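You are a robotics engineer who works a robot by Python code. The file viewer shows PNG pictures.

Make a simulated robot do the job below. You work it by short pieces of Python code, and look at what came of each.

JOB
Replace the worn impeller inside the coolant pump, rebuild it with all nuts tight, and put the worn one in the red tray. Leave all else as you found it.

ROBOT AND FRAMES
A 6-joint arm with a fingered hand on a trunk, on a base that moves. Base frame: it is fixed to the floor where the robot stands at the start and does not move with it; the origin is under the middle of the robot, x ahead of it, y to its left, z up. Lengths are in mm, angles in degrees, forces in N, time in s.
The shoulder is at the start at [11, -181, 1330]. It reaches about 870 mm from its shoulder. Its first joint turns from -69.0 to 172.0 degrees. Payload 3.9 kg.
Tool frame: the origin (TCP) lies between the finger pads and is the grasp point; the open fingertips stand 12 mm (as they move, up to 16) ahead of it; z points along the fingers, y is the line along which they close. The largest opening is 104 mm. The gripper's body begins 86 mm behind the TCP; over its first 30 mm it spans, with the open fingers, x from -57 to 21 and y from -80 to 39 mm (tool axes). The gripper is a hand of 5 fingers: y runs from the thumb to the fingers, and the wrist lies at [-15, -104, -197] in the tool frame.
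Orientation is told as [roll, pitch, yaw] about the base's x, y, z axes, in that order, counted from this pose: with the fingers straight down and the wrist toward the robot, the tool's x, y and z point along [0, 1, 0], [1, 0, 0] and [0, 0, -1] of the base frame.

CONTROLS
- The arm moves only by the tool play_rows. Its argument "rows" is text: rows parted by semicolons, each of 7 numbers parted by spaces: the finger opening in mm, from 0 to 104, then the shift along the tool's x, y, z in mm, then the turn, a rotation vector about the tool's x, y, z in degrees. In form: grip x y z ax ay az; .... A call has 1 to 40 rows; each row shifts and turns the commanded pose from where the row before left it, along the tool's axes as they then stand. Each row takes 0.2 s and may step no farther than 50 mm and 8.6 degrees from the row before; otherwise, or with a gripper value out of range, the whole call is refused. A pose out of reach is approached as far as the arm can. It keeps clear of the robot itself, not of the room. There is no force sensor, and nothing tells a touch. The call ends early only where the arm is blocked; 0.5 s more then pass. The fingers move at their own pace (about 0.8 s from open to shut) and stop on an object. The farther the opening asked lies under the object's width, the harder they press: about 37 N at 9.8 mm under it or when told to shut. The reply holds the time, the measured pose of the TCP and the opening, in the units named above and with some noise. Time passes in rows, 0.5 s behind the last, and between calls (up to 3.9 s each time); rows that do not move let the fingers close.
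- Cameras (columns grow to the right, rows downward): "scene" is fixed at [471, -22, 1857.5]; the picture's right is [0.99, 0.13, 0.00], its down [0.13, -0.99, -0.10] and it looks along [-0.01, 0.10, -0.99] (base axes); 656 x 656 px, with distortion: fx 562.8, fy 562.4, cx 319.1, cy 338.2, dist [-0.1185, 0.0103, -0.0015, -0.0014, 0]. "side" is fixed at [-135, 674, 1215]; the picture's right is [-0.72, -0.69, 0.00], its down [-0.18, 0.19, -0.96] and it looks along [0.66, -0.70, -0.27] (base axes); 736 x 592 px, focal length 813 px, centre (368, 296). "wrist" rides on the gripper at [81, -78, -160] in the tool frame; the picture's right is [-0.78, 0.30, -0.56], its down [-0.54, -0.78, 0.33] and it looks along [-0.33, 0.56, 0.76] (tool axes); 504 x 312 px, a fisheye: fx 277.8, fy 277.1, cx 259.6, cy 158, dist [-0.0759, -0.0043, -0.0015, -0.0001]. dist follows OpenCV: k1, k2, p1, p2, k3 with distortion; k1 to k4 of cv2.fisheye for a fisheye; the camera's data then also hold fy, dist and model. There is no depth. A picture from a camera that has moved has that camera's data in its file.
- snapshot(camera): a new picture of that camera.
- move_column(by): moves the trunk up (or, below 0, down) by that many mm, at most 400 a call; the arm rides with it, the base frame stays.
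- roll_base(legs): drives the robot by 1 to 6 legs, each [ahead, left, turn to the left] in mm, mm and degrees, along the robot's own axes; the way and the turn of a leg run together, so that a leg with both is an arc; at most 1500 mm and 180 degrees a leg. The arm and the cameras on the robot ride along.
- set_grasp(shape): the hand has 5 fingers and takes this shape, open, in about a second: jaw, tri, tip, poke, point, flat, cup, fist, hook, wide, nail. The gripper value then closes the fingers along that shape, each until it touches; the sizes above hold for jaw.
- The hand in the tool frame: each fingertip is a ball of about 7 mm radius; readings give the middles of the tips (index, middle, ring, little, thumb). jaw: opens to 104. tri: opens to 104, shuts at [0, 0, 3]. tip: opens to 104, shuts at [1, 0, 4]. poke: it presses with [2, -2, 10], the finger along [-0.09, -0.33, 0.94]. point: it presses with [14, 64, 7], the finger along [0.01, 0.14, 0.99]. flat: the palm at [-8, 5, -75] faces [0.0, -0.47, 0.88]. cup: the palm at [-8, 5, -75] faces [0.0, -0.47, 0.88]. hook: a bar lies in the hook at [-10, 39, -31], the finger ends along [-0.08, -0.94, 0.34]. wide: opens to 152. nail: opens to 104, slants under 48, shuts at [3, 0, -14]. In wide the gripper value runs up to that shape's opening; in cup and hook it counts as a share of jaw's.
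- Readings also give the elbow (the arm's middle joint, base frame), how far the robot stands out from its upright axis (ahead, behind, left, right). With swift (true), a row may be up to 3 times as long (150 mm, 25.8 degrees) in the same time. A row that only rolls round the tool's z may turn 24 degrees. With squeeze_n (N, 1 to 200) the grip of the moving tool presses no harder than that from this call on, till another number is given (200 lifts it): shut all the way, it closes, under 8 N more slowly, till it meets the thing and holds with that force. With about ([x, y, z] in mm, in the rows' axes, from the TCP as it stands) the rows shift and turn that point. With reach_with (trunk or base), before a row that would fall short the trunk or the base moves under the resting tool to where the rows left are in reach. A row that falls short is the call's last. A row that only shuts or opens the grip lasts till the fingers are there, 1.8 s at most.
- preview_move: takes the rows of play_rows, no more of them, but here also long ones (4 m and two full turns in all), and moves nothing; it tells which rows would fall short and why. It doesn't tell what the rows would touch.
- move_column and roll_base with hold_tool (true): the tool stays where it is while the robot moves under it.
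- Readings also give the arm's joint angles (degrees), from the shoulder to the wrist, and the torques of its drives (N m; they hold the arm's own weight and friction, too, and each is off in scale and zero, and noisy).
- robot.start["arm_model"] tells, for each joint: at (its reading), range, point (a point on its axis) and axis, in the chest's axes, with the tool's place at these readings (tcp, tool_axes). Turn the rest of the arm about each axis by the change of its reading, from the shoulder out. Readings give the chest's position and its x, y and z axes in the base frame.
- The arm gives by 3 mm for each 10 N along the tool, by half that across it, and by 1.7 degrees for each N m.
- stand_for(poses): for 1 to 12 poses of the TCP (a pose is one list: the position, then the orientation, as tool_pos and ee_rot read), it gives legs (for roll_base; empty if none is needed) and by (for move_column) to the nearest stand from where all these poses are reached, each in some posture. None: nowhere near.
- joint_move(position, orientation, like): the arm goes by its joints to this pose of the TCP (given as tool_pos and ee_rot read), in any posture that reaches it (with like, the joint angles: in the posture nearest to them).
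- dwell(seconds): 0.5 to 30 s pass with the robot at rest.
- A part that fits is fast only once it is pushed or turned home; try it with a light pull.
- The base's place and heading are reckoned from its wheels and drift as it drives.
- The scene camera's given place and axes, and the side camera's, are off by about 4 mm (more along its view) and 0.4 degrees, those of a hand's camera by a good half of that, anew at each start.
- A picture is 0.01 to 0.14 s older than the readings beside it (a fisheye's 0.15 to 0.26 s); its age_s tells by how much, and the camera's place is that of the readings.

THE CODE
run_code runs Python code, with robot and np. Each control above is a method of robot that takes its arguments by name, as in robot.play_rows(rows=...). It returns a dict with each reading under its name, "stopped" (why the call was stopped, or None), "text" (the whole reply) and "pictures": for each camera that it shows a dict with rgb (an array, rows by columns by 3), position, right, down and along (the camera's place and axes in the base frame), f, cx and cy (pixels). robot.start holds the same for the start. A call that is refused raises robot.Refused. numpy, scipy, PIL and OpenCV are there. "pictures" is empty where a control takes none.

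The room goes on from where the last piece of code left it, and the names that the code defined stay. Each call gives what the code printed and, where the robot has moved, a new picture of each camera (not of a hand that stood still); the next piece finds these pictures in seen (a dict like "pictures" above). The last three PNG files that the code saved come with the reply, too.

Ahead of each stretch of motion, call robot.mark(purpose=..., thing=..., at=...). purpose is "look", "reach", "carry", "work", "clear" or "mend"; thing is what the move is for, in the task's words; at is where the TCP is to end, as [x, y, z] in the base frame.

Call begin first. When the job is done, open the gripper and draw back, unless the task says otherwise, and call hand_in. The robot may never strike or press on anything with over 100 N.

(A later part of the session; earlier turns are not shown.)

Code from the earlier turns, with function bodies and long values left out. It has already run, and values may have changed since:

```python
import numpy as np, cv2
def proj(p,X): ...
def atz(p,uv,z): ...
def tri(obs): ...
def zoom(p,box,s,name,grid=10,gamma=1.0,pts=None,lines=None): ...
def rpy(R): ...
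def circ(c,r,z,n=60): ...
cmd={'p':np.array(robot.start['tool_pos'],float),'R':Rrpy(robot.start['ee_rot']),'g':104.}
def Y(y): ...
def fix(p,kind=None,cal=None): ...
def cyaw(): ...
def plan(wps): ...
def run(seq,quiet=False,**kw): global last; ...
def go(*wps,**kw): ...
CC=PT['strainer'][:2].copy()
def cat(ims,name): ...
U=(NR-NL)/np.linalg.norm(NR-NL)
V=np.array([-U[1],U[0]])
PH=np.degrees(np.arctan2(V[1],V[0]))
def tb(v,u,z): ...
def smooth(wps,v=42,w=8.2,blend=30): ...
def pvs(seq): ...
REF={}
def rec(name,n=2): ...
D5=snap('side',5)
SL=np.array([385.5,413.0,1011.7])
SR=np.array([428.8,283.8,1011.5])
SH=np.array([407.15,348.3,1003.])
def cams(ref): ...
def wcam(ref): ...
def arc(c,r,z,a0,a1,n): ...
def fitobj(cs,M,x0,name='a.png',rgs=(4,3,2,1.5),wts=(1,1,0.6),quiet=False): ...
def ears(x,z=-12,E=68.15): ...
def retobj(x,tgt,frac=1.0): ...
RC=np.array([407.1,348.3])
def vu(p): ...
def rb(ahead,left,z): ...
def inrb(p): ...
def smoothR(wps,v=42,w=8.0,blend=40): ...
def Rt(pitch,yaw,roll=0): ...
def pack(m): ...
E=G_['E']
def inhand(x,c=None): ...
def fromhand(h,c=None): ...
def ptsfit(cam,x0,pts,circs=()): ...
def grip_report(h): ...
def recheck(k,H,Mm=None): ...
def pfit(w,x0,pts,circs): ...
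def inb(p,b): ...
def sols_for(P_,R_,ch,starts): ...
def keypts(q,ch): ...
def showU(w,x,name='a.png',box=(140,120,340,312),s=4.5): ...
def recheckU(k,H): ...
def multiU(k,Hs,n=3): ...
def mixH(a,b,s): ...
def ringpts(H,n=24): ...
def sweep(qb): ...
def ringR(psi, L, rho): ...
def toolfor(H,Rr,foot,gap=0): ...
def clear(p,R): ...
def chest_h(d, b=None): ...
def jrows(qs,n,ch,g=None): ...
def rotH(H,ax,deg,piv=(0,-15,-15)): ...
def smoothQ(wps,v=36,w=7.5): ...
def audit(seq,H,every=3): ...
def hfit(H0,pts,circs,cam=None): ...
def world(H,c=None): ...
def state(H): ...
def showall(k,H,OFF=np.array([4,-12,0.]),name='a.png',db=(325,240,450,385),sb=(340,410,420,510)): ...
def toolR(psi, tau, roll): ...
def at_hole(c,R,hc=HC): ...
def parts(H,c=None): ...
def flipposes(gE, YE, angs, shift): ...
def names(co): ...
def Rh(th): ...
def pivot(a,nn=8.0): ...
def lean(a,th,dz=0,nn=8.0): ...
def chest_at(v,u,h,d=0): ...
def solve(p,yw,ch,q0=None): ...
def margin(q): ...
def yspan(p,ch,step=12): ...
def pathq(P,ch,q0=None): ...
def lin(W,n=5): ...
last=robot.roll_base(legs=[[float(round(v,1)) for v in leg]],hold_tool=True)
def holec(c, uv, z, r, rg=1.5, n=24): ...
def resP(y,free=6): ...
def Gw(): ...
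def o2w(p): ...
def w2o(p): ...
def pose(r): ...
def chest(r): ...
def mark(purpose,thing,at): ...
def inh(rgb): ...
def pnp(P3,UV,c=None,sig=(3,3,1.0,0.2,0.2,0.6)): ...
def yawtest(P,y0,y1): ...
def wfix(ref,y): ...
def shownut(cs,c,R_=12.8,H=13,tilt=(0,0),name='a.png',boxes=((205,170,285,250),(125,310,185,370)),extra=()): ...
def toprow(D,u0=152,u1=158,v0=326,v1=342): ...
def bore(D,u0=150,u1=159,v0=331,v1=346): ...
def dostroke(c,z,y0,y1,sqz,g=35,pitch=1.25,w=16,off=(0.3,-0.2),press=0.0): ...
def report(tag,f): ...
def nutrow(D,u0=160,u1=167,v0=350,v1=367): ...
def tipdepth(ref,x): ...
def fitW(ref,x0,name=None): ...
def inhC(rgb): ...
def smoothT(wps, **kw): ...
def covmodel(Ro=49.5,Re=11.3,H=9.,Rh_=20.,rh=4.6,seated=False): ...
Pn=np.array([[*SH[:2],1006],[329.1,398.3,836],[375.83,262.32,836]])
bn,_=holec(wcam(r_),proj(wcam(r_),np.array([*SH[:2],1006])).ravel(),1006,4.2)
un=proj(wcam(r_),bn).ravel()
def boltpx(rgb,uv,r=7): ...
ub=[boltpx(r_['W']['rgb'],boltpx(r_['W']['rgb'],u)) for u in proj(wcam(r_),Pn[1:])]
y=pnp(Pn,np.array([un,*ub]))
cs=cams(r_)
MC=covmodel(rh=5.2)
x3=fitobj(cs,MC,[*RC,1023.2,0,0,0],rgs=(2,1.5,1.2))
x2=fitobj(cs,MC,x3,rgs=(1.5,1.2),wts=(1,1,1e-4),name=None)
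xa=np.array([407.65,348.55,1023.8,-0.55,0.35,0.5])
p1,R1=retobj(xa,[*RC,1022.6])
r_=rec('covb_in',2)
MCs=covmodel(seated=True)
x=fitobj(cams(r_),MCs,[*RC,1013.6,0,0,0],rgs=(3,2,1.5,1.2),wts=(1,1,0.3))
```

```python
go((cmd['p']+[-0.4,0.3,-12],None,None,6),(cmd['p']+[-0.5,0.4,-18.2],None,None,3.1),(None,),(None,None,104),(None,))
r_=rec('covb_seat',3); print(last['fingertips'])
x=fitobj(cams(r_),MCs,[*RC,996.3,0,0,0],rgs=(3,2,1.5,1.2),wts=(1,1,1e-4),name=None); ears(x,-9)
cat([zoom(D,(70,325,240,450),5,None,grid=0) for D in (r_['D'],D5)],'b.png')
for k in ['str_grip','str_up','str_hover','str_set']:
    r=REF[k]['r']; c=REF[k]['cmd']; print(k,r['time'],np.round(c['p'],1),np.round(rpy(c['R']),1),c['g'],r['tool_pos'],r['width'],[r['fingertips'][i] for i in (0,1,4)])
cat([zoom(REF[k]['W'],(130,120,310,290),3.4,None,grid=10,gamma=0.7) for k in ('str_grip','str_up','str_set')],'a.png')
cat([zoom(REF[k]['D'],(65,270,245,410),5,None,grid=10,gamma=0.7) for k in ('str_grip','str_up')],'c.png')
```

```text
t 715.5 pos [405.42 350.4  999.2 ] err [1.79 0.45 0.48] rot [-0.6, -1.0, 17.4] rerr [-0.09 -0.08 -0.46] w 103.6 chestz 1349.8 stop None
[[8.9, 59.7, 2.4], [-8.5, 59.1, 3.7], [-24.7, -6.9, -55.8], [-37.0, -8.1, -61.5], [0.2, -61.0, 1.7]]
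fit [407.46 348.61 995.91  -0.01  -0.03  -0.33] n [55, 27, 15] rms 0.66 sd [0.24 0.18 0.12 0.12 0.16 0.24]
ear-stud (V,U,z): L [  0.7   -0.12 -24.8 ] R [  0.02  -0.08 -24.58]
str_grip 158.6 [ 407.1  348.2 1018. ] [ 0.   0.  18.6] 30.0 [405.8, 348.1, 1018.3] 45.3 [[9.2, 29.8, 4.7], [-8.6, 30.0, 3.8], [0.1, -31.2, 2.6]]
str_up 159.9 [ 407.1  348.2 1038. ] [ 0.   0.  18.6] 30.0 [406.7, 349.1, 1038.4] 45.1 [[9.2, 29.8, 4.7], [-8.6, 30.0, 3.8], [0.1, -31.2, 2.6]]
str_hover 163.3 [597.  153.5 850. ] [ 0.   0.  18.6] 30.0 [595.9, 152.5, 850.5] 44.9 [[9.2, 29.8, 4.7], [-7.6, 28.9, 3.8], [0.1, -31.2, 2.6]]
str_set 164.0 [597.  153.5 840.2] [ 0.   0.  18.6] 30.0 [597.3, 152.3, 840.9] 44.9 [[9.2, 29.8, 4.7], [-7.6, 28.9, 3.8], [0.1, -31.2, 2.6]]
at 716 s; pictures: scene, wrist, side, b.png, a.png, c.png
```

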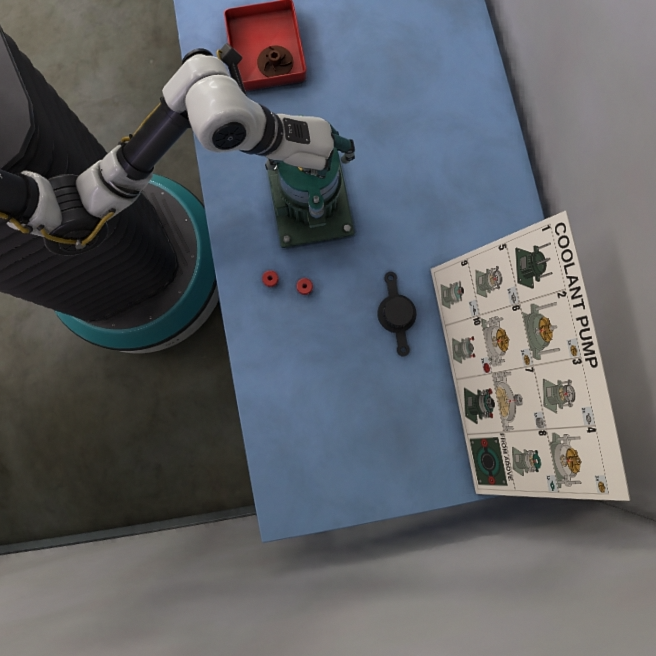

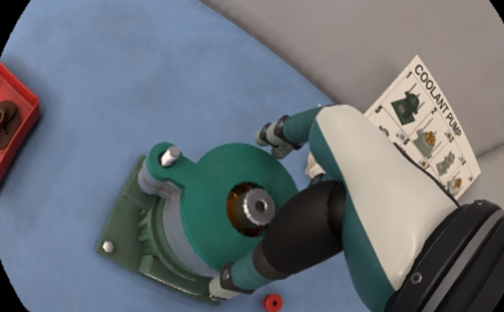

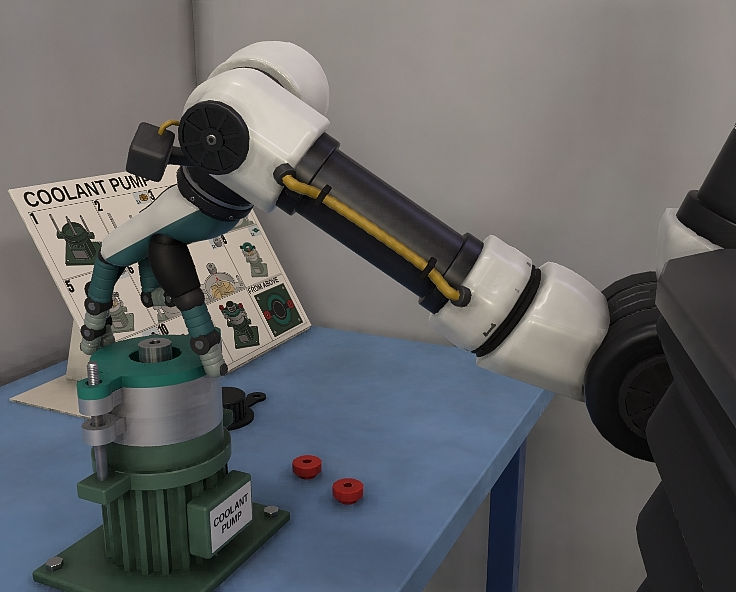

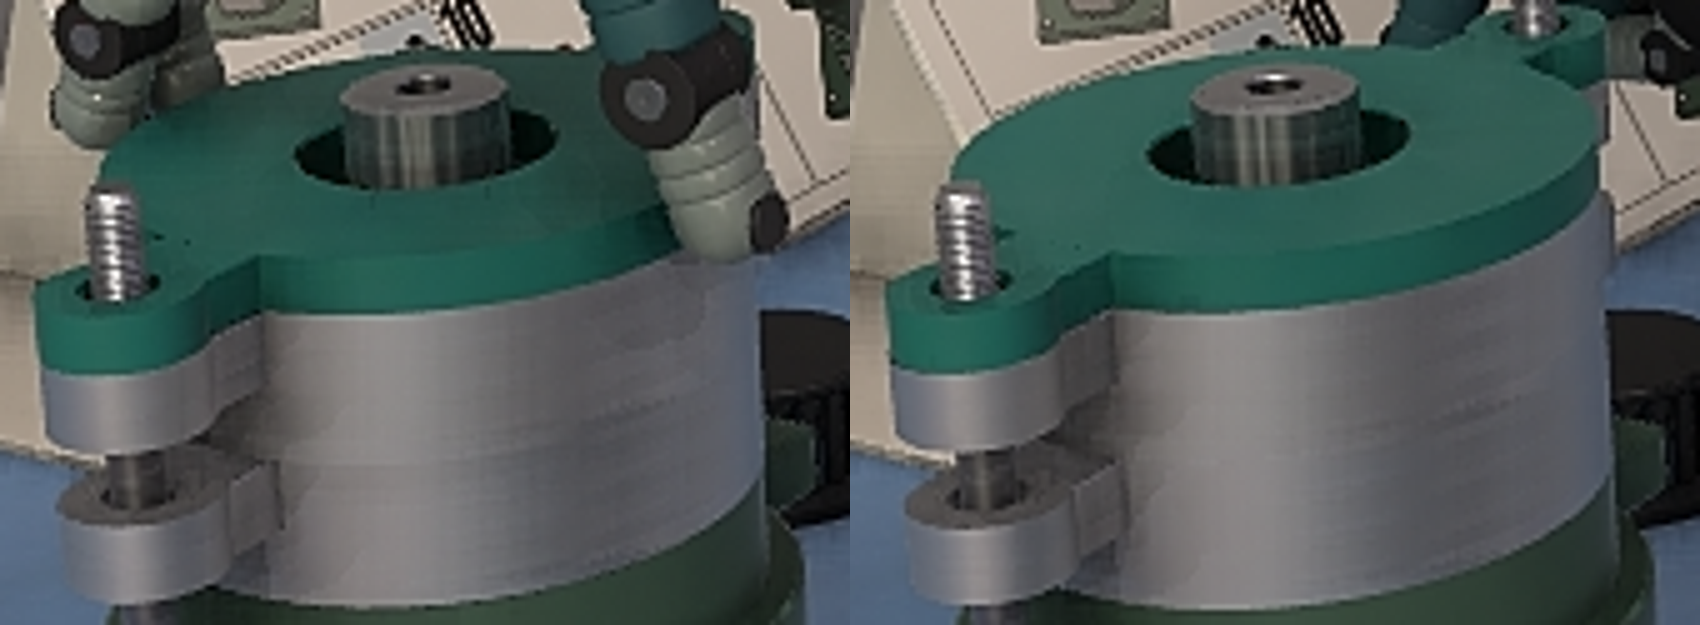

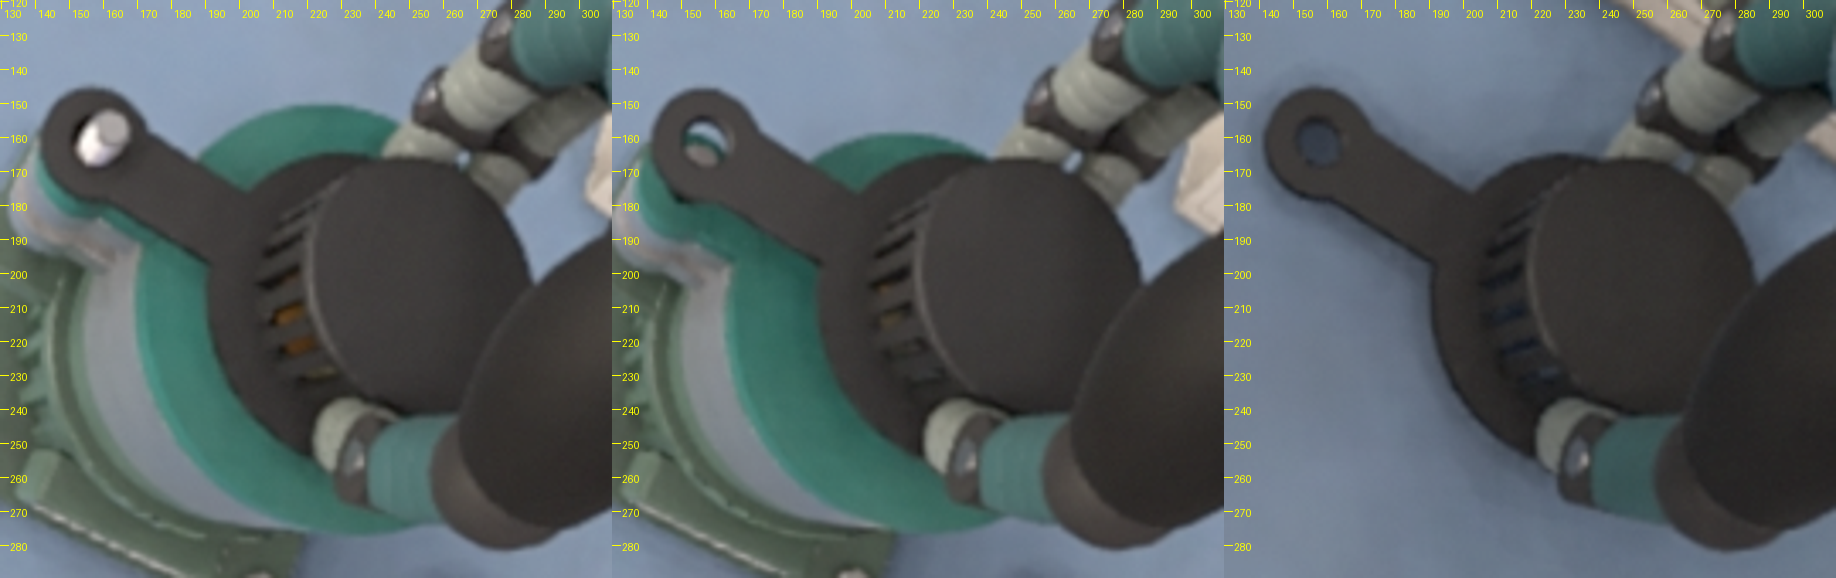

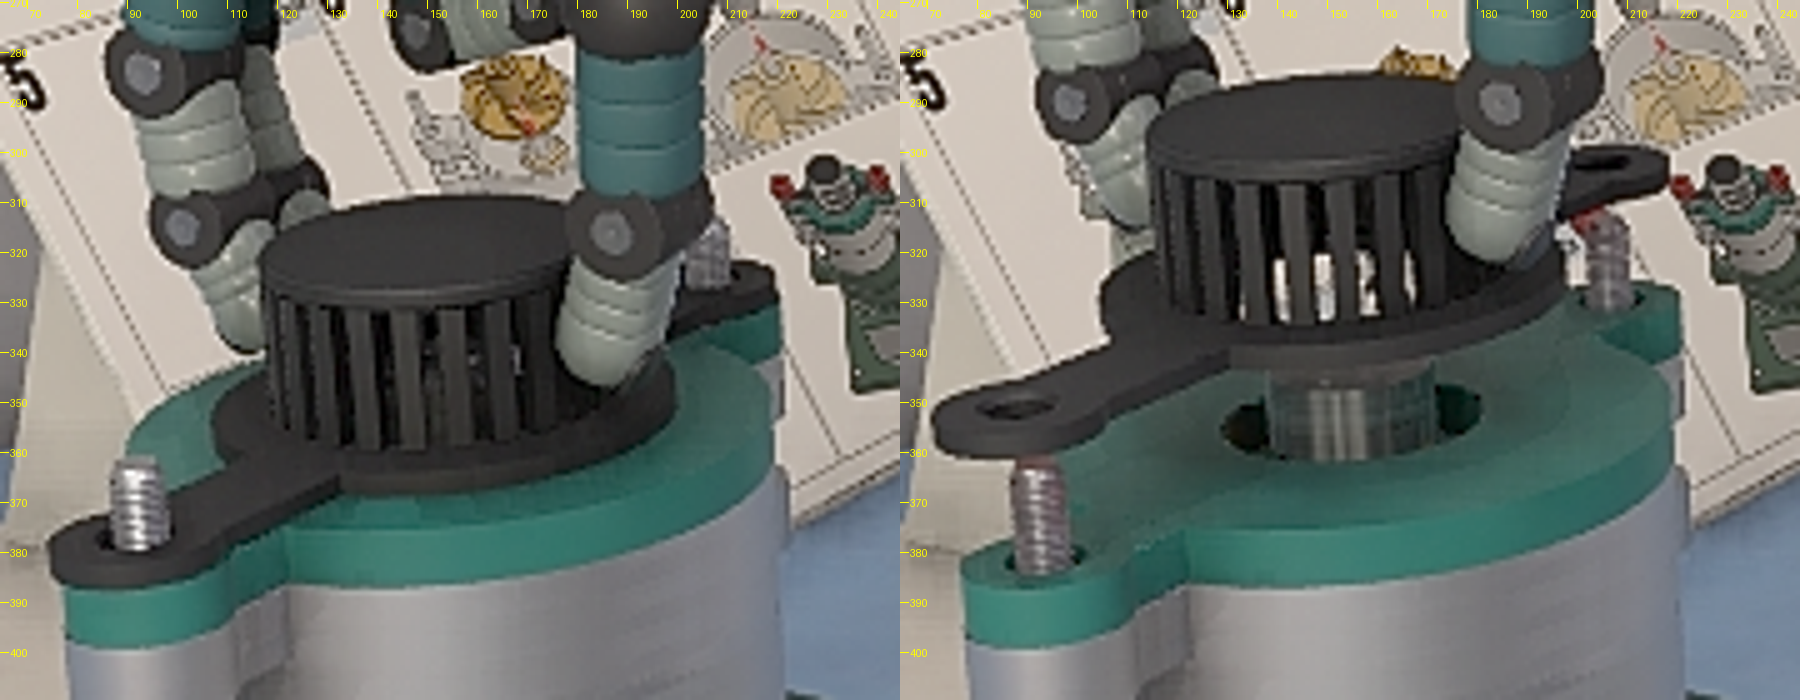

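```python
Sx=fix(r_['S']); a_,_=holec(Sx,(390.6,277.0),823.5,4.8,1.0); b_,_=holec(Sx,(403.2,350.6),823.5,4.8,1.0); ST_=(a_+b_)/2; ysr=np.degrees(np.arctan2(-(a_-b_)[0],(a_-b_)[1])); print(a_,b_,ST_,np.linalg.norm(a_-b_),ysr)
mark('clear','cover',cmd['p']+[0,0,35])
s0=[(cmd['p']+[0.3,0,5],cmd['R'],104.),(cmd['p']+[0.5,0,16],Y(cyaw()),104.)]
sv=dict(cmd); cmd['p'],cmd['R']=s0[-1][0],s0[-1][1]
s1=smooth([((*CC,1040),PH,100),(tb(60,160,1040),PH,80),(tb(110,238,955),ysr,70),((*ST_[:2],868),ysr,68)],v=42,blend=30); cmd.update(sv)
sq=s0+s1+[s1[-1]]; print([vu(p).astype(int).tolist() for p,R,g in sq])
if pvs(sq) and abs(np.linalg.norm(a_-b_)-136.3)<3:
    mark('reach','strainer',[*ST_[:2],841]); run(sq); r_=rec('strb_hover',3); wc=wcam(r_)
    zoom(r_['W'],(120,130,300,290),6,'a.png',grid=10,gamma=0.7,lines=[proj(wc,circ(ST_,36.5,823.5)),proj(wc,circ(ST_,25.5,847.5)),proj(wc,circ(a_,5.3,823.5))])
```

```text
[577.84 216.55 823.5 ] [617.75  86.19 823.5 ] [597.8  151.37 823.5 ] 136.3390730456928 17.021233737849666
[[-2, -3, 1004], [-2, -3, 1015], [0, 2, 1034], [14, 38, 1040], [28, 75, 1040], [42, 112, 1040], [57, 149, 1038], [73, 180, 1018], [89, 204, 992], [104, 228, 964], [113, 241, 927], [116, 245, 888], [118, 247, 868], [118, 247, 868]]
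14 every row is in reach
t 719.3 pos [598.86 150.38 868.3 ] err [ 1.06 -0.99  0.3 ] rot [0.0, -0.3, 17.3] rerr [ 0.09 -0.29 -0.17] w 68.9 chestz 1350.1 stop None
at 719 s; pictures: scene, wrist, side, a.png
```

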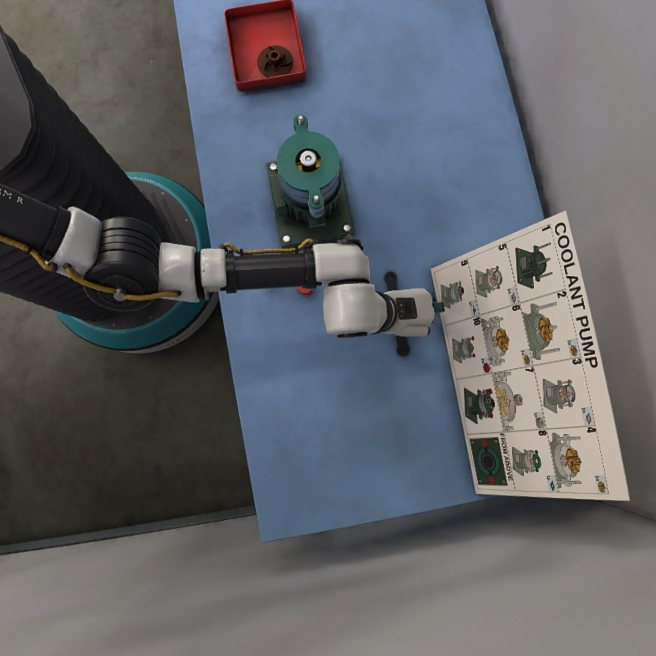

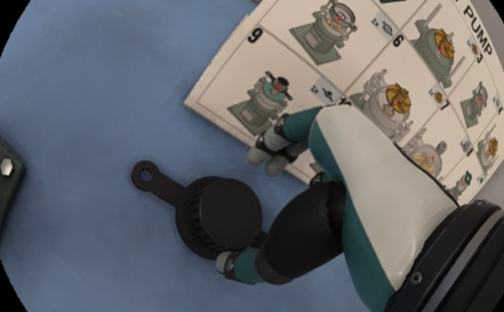

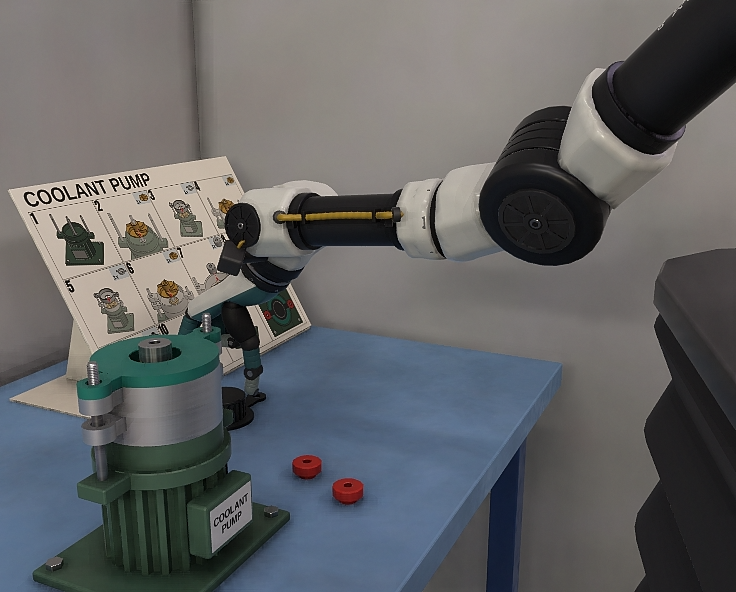

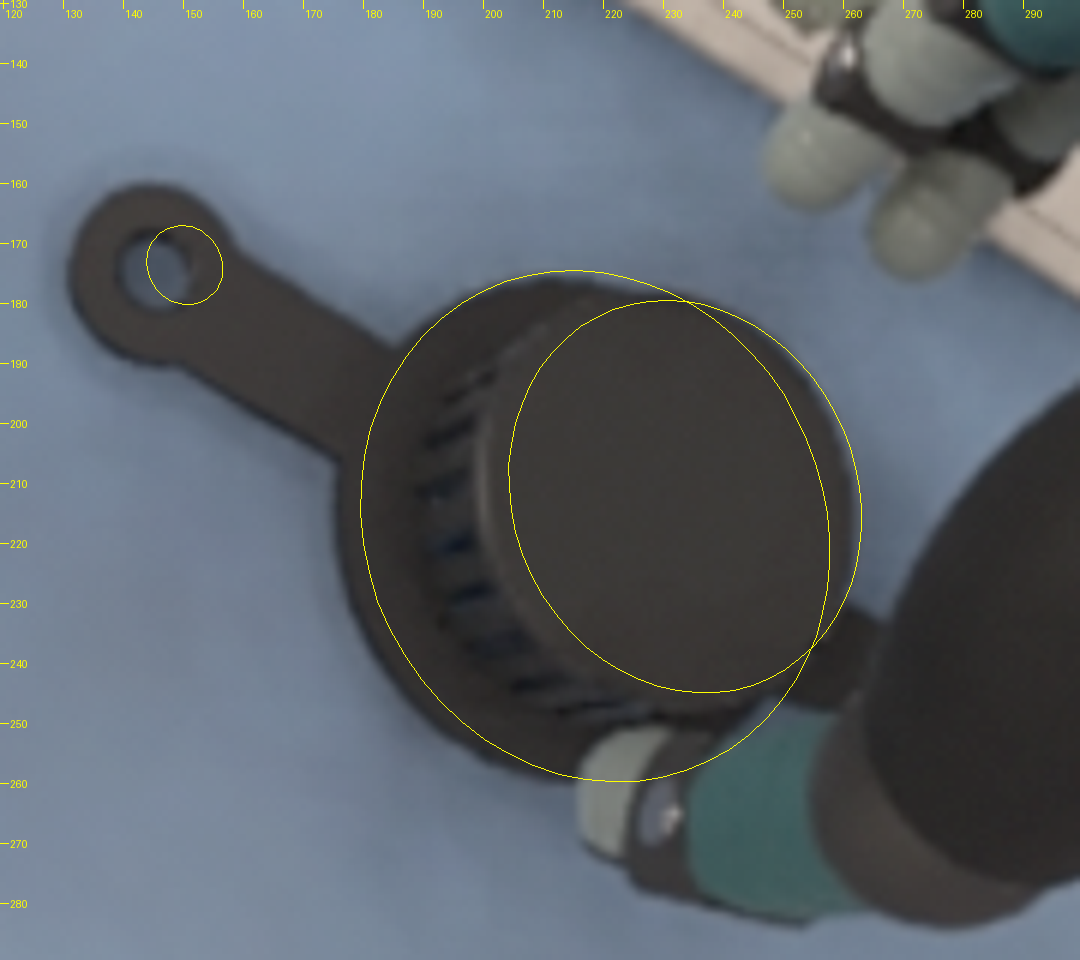

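```python
e1,re_=holec(wc,(145,174.3),823.5,5.3); c1,rc_=holec(wc,(230.5,212.5),847.5,26.8,1.5); print(e1,re_,c1,rc_,np.linalg.norm((e1-c1)[:2]))
ys_=np.degrees(np.arctan2(-(e1-c1)[0],(e1-c1)[1])); print(ys_)
cS=(c1[:2]+(e1[:2]-68.15*np.array([-np.sin(np.radians(ys_)),np.cos(np.radians(ys_))])))/2; ys_=(ys_+ysr)/2; print(cS,ys_)
gT=np.r_[cS+Y(ys_)[:2,1]*0.3,840.3]; mark('reach','strainer',gT)
go(([gT[0],gT[1],856],ys_,68,13),(gT,ys_,68,6),(None,),(None,None,30),(None,),squeeze_n=15); print(last['fingertips'])
r_=rec('strb_grip',2)
cat([zoom(REF[k]['W'],(130,120,310,290),5,None,grid=10,gamma=0.7) for k in ('strb_grip','str_set')],'a.png')
```

```text
[574.76 218.68 823.5 ] 5.125271825290925 [595.54 153.27 847.5 ] 27.190061547807616 68.63691251279424
17.618542344973807
[595.46 153.5 ] 17.319888041411737
t 722.6 pos [595.96 150.7  840.5 ] err [ 0.21 -2.89  0.2 ] rot [0.0, -0.3, 17.3] rerr [ 0.09 -0.29 -0.47] w 44.1 chestz 1350.1 stop None
[[8.4, 29.2, 3.6], [-9.1, 29.1, 3.6], [-24.9, -5.8, -65.0], [-36.7, -5.5, -71.2], [0.2, -32.1, 2.9]]
at 723 s; pictures: scene, wrist, side, a.png
```

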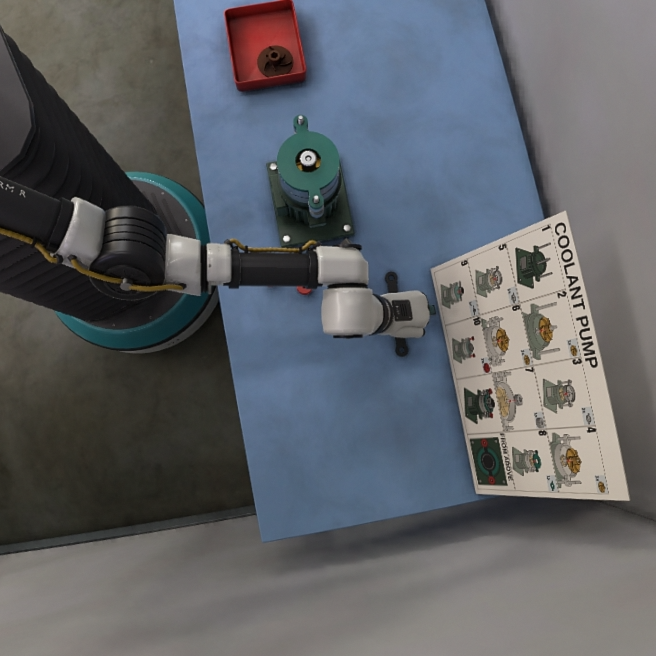

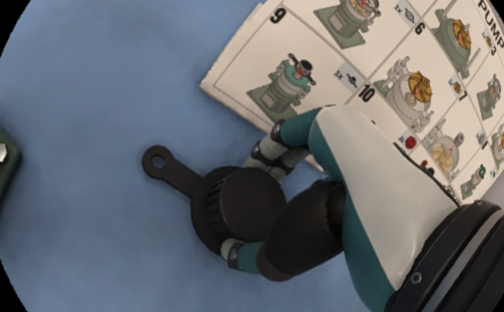

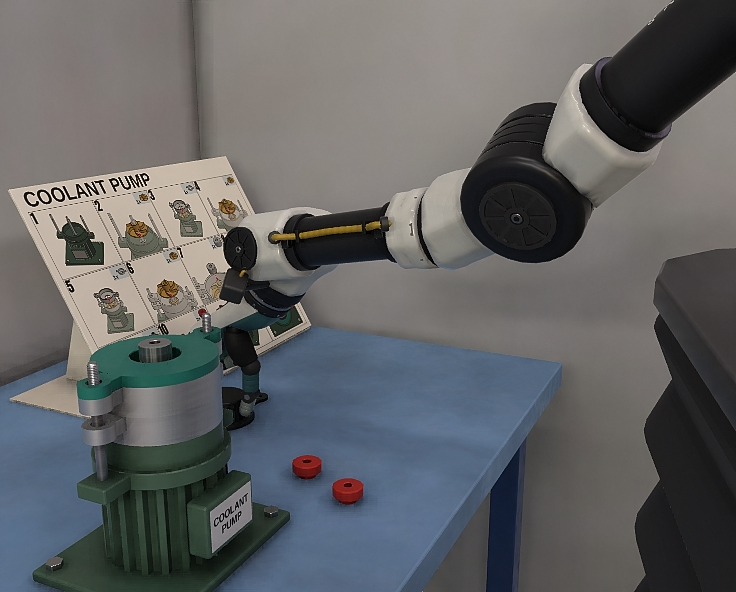

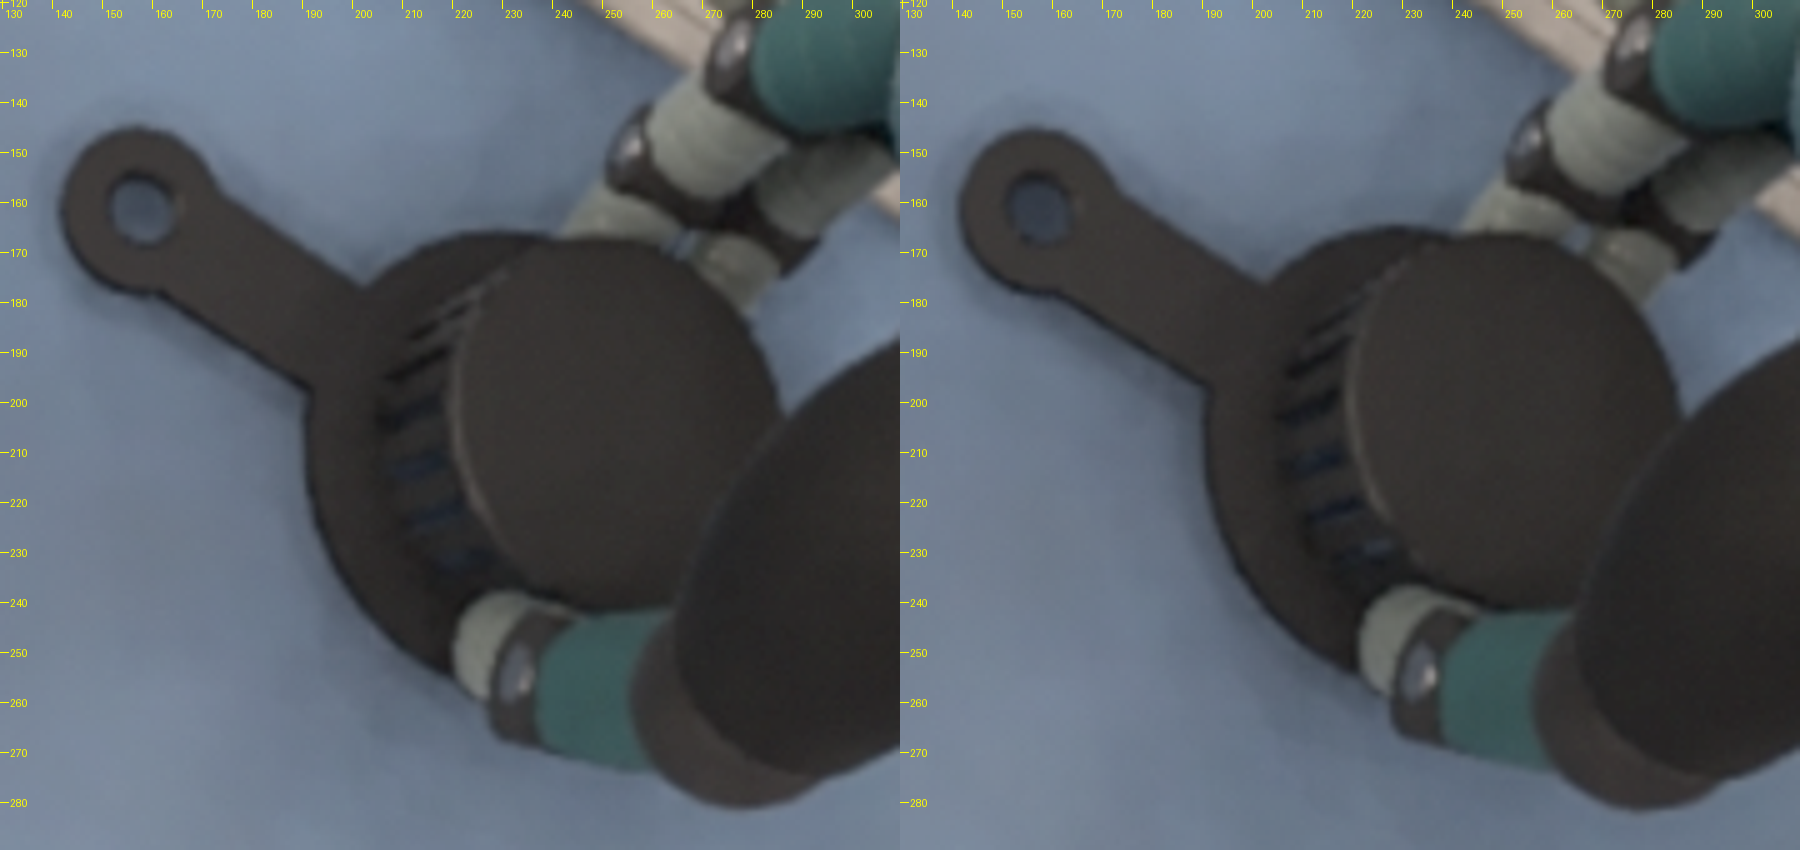

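```python
mark('carry','strainer',[*CC,1018])
s0=plan([(cmd['p']+[0,0,8],None,None,4)])
sv=dict(cmd); cmd['p']=s0[-1][0]
tS=np.array([406.6,348.6])
s1=smooth([(tb(112,243,940),18),(tb(60,170,1052),PH),((*tS,1052),PH+0.2),((*tS,1037.5),PH+0.2)],v=32,blend=28); cmd.update(sv)
sq=s0+s1+[s1[-1]]; print([vu(p).astype(int).tolist() for p,R,g in sq])
def strmodel(Rp=35.6,Re=11.0,H=4.,Rc=27.0,Hc=24.,rh=5.2,seated=False):
    side=[arc((0,0),Rc,Hc,-100,20,12),arc((0,0),Rp,-H,110,185,10),arc((0,E),Re,-H,40,150,10),arc((0,E),Re,0,-30,15,5),arc((0,-E),Re,0,-110,-20,6),arc((0,-E),Re,-H,200,230,3)]
    side+=[(np.array([[Rc*np.cos(np.radians(40)),Rc*np.sin(np.radians(40)),z] for z in np.linspace(21,23,2)]),np.tile([0,0,1.],(2,1)))]
    scene=[arc((0,-E),Re,0,160,230,6),arc((0,-E),Re,0,310,380,6),arc((0,0),Rp,-H,205,250,6),arc((0,0),Rp,-H,290,335,6),arc((0,-E),Re,-H,235,305,6)]+([] if seated else [arc((0,-E),rh,0,0,330,12)])
    wrist=[arc((0,E),Re,0,-40,60,10),arc((0,E),Re,-H,80,200,10),arc((0,0),Rp,0,30,65,6),arc((0,0),Rp,-H,110,160,8),arc((0,0),Rc,Hc,-55,-30,4)]+([] if seated else [arc((0,E),rh,0,60,200,6)])
    return [(np.vstack([a[0] for a in m]),np.vstack([a[1] for a in m])) for m in (side,scene,wrist)]
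if pvs(sq):
    run(sq); r_=rec('strb_over',4); print(last['fingertips'])
    for k,z,st in (('str_grip',1001,True),('str_up',1021,False)):
        xx=fitobj(cams(REF[k]),strmodel(seated=st),[*CC,z,0,0,0],name=None,rgs=(3,2,1.5)); ears(xx,-4)
    x=fitobj(cams(r_),strmodel(),[*CC,1020.5,0,0,0],rgs=(4,3,2,1.5)); ears(x,-4)
    x2=fitobj(cams(r_),strmodel(),x,rgs=(2,1.5),wts=(1,1,1e-4),name=None); ears(x2,-4)
    cs=cams(r_)
    cat([zoom(r_['D'],(65,325,125,385),9,None,grid=10,gamma=0.7,pts=proj(cs[0],np.array([[*SL[:2],x[2]],SL]))),zoom(r_['S'],(300,180,335,220),14,None,grid=5,gamma=0.6,pts=proj(cs[1],np.array([[*SR[:2],x[2]]]))),zoom(r_['W'],(130,135,190,195),9,None,grid=10,gamma=0.7,pts=proj(cs[2],np.array([[*SL[:2],x[2]],SL])))],'c.png')
```

```text
[[117, 245, 844], [117, 245, 848], [116, 244, 863], [114, 244, 893], [112, 243, 923], [106, 235, 951], [96, 220, 975], [85, 205, 999], [74, 189, 1022], [63, 172, 1043], [51, 146, 1052], [41, 118, 1052], [31, 89, 1052], [21, 61, 1052], [11, 33, 1052], [1, 5, 1050], [0, -1, 1038], [0, -1, 1038]]
18 every row is in reach
t 727.3 pos [ 408.8   347.48 1037.6 ] err [ 2.2  -1.12  0.1 ] rot [0.2, -0.1, 18.6] rerr [ 0.22 -0.03 -0.62] w 44.1 chestz 1351.0 stop None
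[[8.4, 29.2, 3.6], [-8.5, 29.2, 3.9], [-25.3, -4.7, -64.8], [-36.7, -5.5, -71.2], [0.2, -32.1, 2.9]]
fit [ 407.03  349.3  1001.33   -0.85   -1.13   -0.8 ] n [45, 20, 37] rms 1.02 sd [0.19 0.14 0.12 0.12 0.26 0.17]
ear-stud (V,U,z): L [  1.16  -0.83 -15.38] R [ -0.65  -0.82 -13.16]
fit [ 407.02  349.4  1021.36   -0.96   -0.73   -0.94] n [47, 39, 39] rms 1.09 sd [0.14 0.13 0.14 0.14 0.3  0.15]
ear-stud (V,U,z): L [ 1.32 -0.92  4.53] R [-0.82 -0.92  7.  ]
fit [ 406.22  349.73 1021.29    0.43   -0.74    0.68] n [41, 35, 43] rms 1.34 sd [0.17 0.16 0.16 0.15 0.39 0.16]
ear-stud (V,U,z): L [-1.27 -1.6   6.09] R [ 0.47 -1.58  5.28]
fit [ 409.23  348.87 1020.41   -0.17   -0.87   -1.33] n [44, 40, 10] rms 1.06 sd [0.26 0.2  0.16 0.18 0.35 0.21]
ear-stud (V,U,z): L [3.7  0.23 4.51] R [0.66 0.23 5.11]
at 727 s; pictures: scene, wrist, side, a.png, c.png
```

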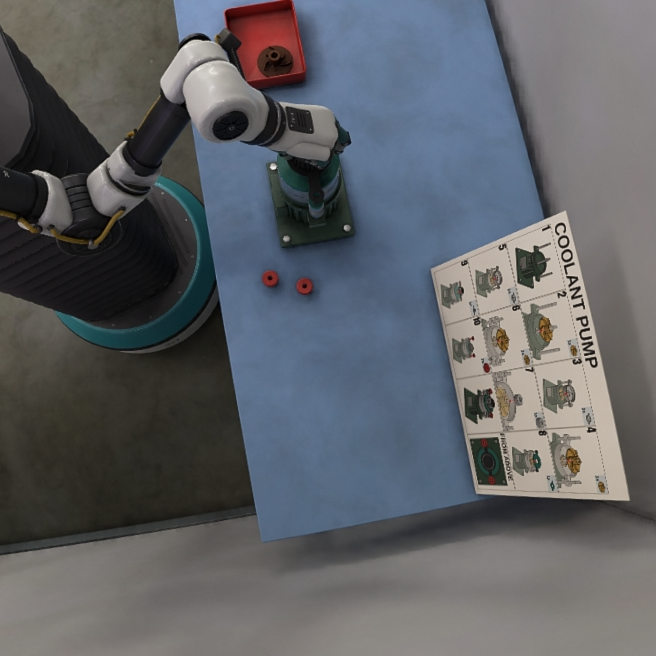

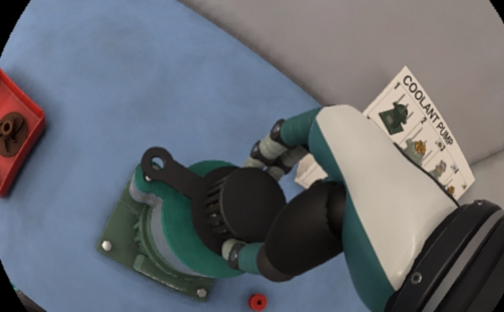

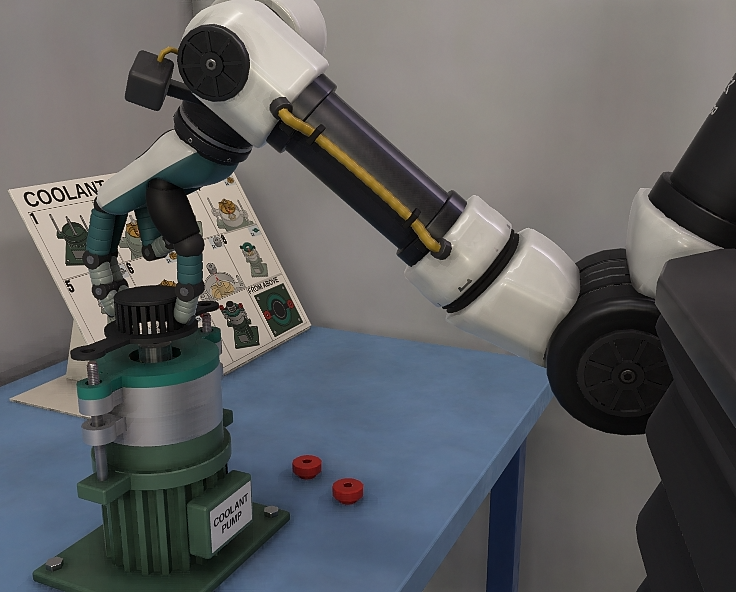

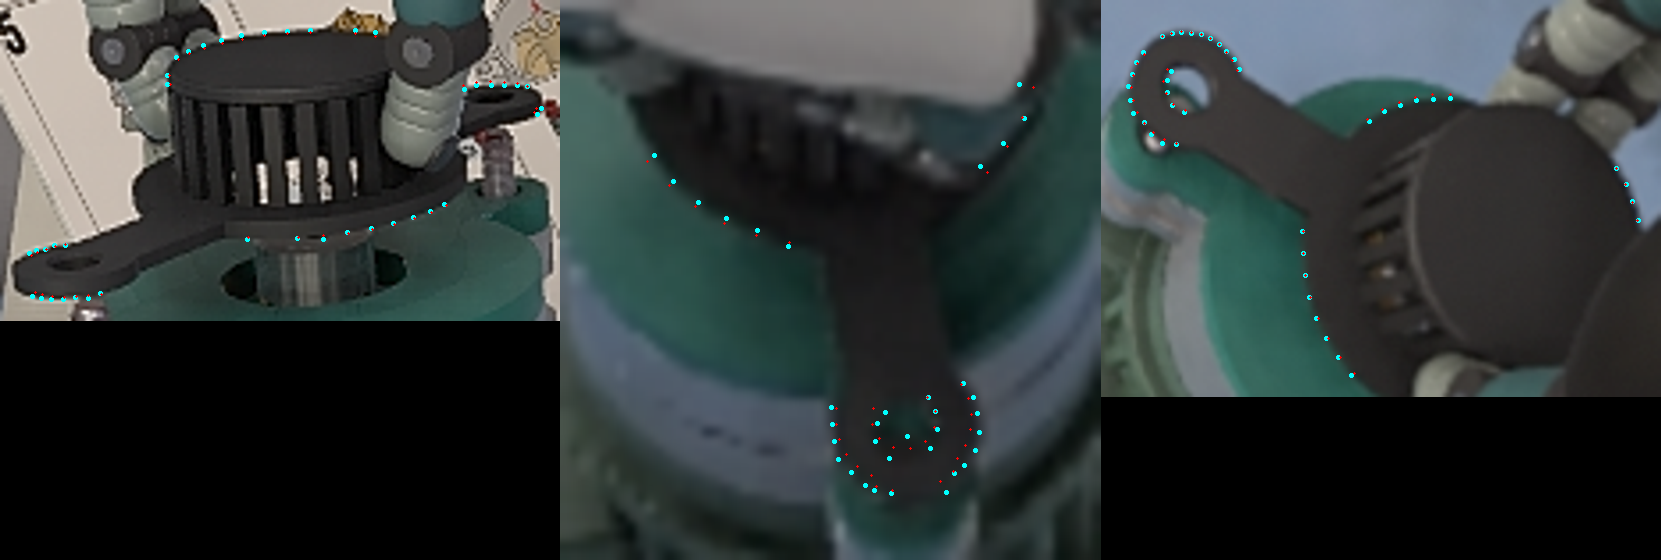

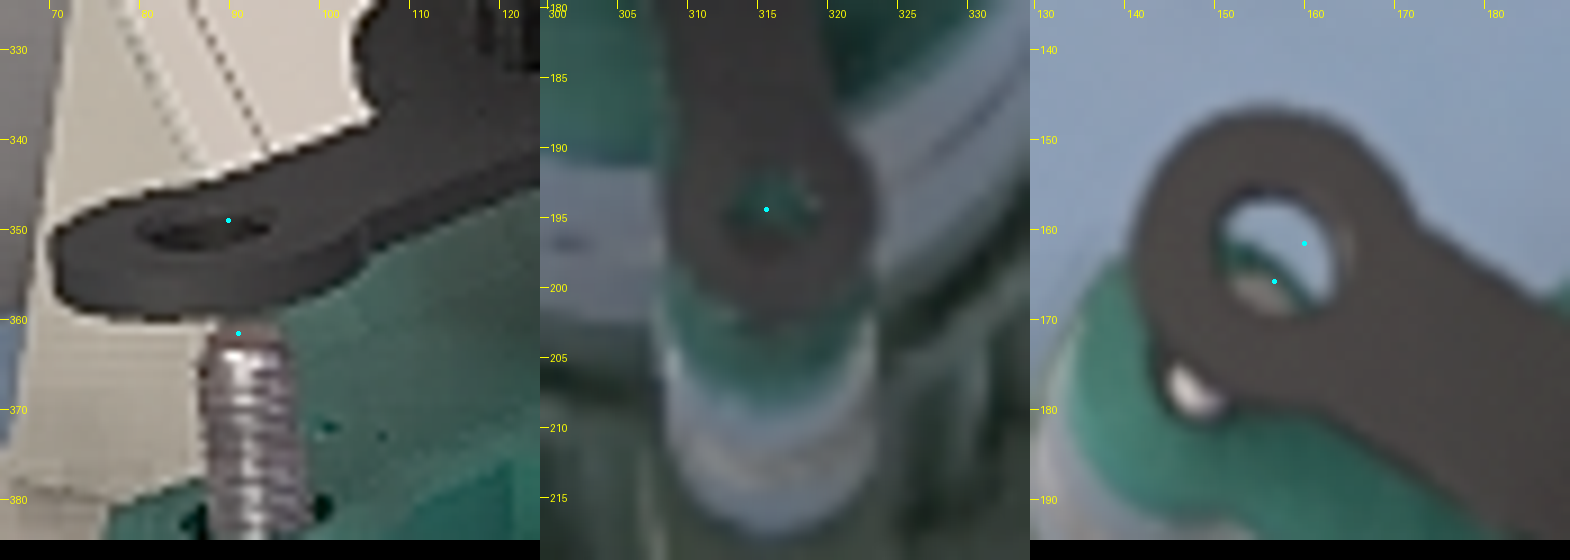

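```python
wc=wcam(r_); dL=atz(wc,(157.2,162.8),1020.4)-atz(wc,(152.8,170.3),1011.7); print('left (V,U)',dL[:2]@V,dL[:2]@U)
xa=np.r_[RC[:2]+V*1.5+U*(-0.1),1020.4,-0.1,-0.2,-0.9]
p1,R1=retobj(xa,[*RC,1018.0]); go((p1,R1,None,2.2),(None,))
r_=rec('strb_over2',4); cs=cams(r_)
x2=fitobj(cs,strmodel(),[*RC,1018,0,0,0],rgs=(3,2,1.5),wts=(1,1,1e-4),name=None); ears(x2,-4)
cat([zoom(r_['D'],(65,325,125,385),9,None,grid=10,gamma=0.7,pts=proj(cs[0],np.array([[*SL[:2],x2[2]],SL]))),zoom(r_['S'],(300,180,335,220),14,None,grid=5,gamma=0.6,pts=proj(cs[1],np.array([[*SR[:2],x2[2]]]))),zoom(r_['W'],(130,135,190,195),9,None,grid=10,gamma=0.7)],'c.png')
zoom(r_['D'],(180,290,230,340),12,'b.png',grid=10,gamma=0.7,pts=proj(cs[0],np.array([[*SR[:2],x2[2]],SR])))
```

```text
left (V,U) 3.0529676199140003 -0.35166873746547234
t 728.3 pos [ 407.1   347.09 1034.3 ] err [ 1.82 -0.9  -0.81] rot [0.0, 0.0, 19.8] rerr [-0.03 -0.22 -0.33] w 44.1 chestz 1351.0 stop None
fit [ 407.39  348.28 1018.01   -0.86   -0.92   -0.24] n [40, 40, 8] rms 1.06 sd [0.25 0.19 0.12 0.14 0.28 0.19]
ear-stud (V,U,z): L [0.49 0.24 1.29] R [0.02 0.26 3.53]
at 728 s; pictures: scene, wrist, side, c.png, b.png
```

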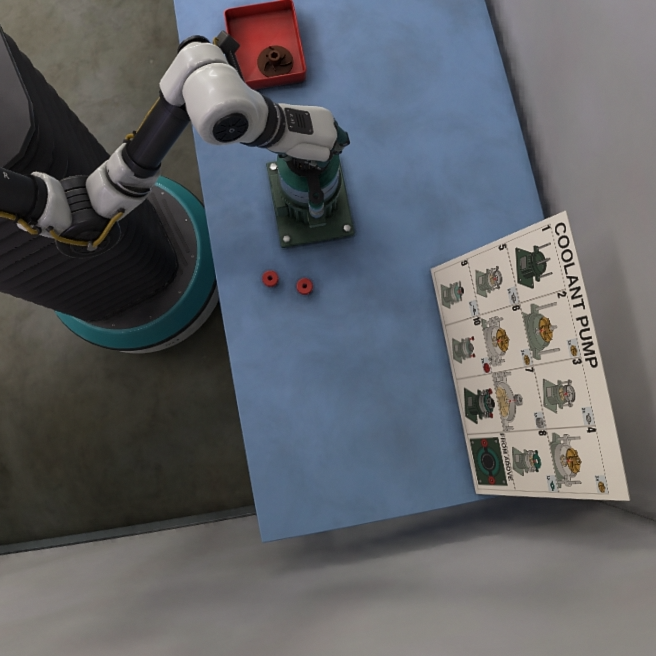

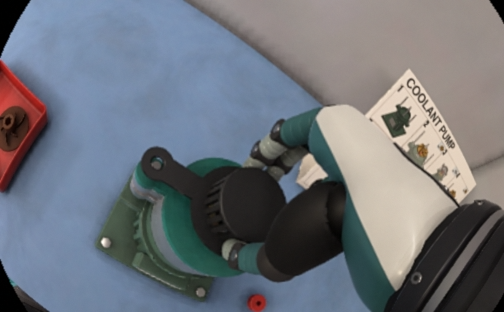

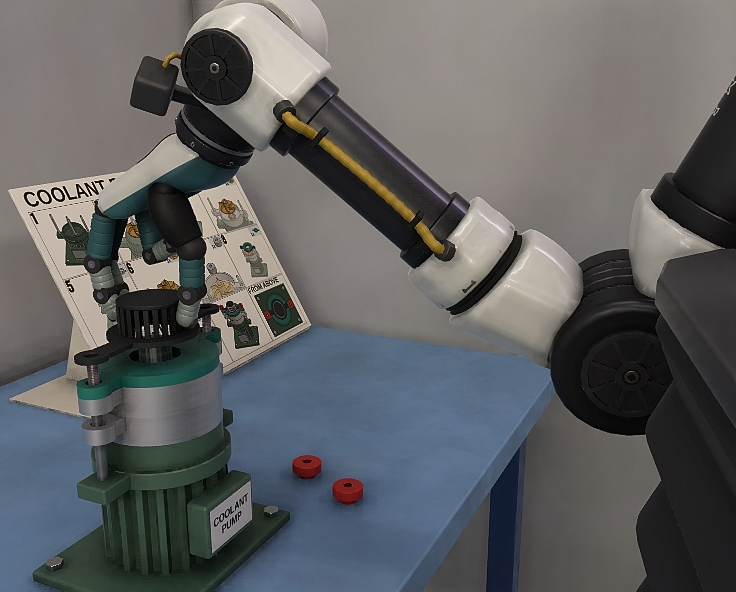

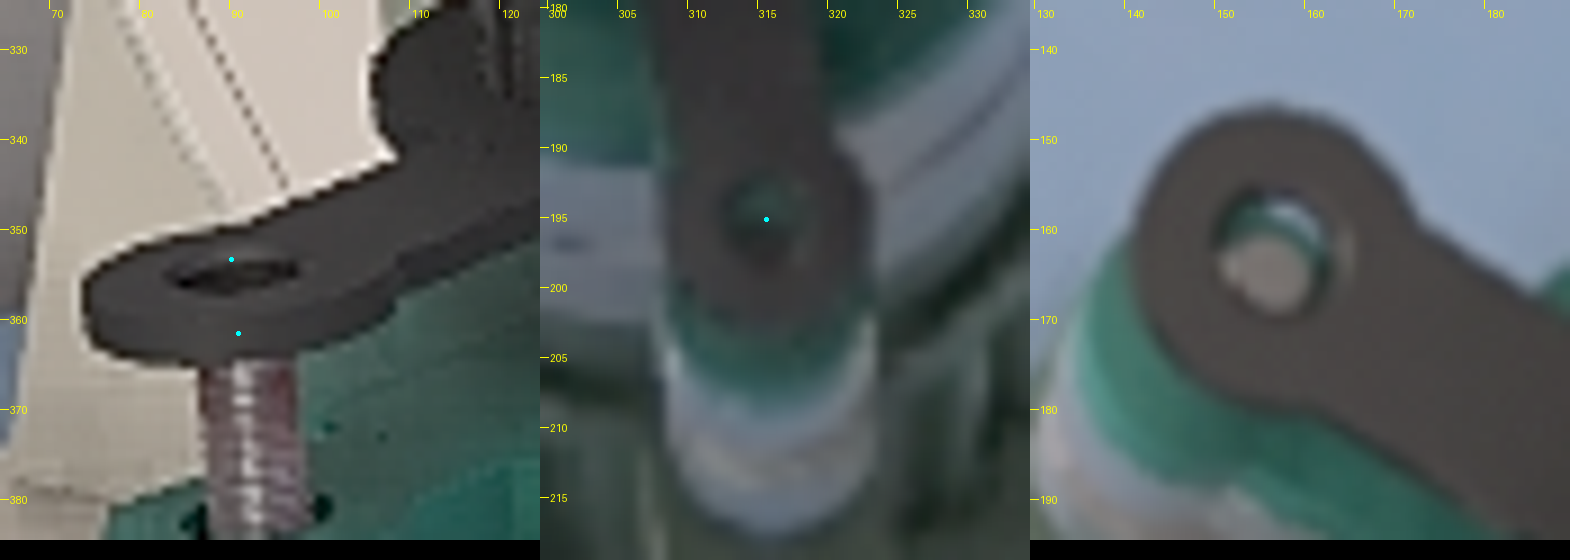

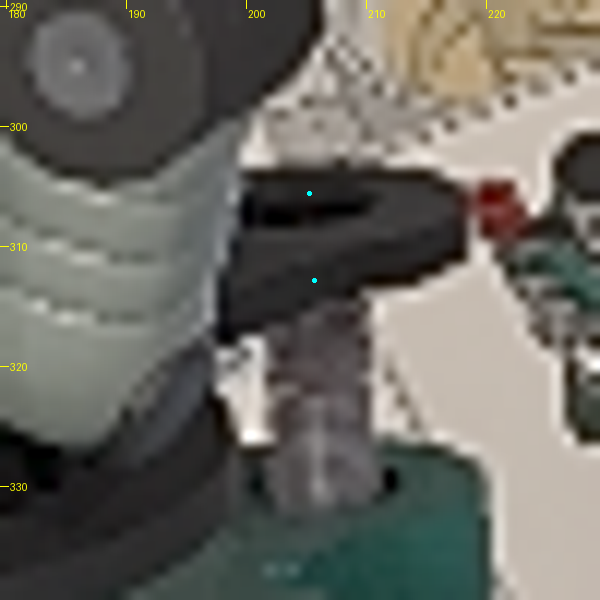

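```python
go((cmd['p']+[0,0,-7],None,None,2.4),(cmd['p']+[0,0,-14],None,None,4),(cmd['p']+[0,0,-17.3],None,None,2),(None,))
r_=rec('strb_seat',3); print(last['fingertips'])
x2=fitobj(cams(r_),strmodel(seated=True),[*RC,1000.8,0,0,0],rgs=(3,2,1.5),wts=(1,1,1e-4),name=None); ears(x2,-4)
cat([zoom(REF[k]['D'],(65,290,245,410),5,None,grid=10,gamma=0.7) for k in ('strb_seat','str_grip')],'c.png')
```

```text
t 730.0 pos [ 406.09  346.9  1019.2 ] err [ 0.81 -1.09  1.39] rot [-0.1, 0.0, 19.6] rerr [-0.13 -0.25 -0.52] w 44.1 chestz 1351.0 stop None
[[8.4, 29.2, 3.6], [-8.5, 29.2, 3.9], [-25.3, -4.7, -64.8], [-36.7, -5.5, -71.2], [1.9, -32.1, 2.8]]
fit [ 408.52  347.83 1001.48   -1.62   -1.83   -1.69] n [46, 29, 3] rms 1.11 sd [0.35 0.23 0.15 0.12 0.33 0.2 ]
ear-stud (V,U,z): L [  3.23   1.13 -16.14] R [ -0.74   1.05 -12.09]
at 730 s; pictures: scene, wrist, side, c.png
```

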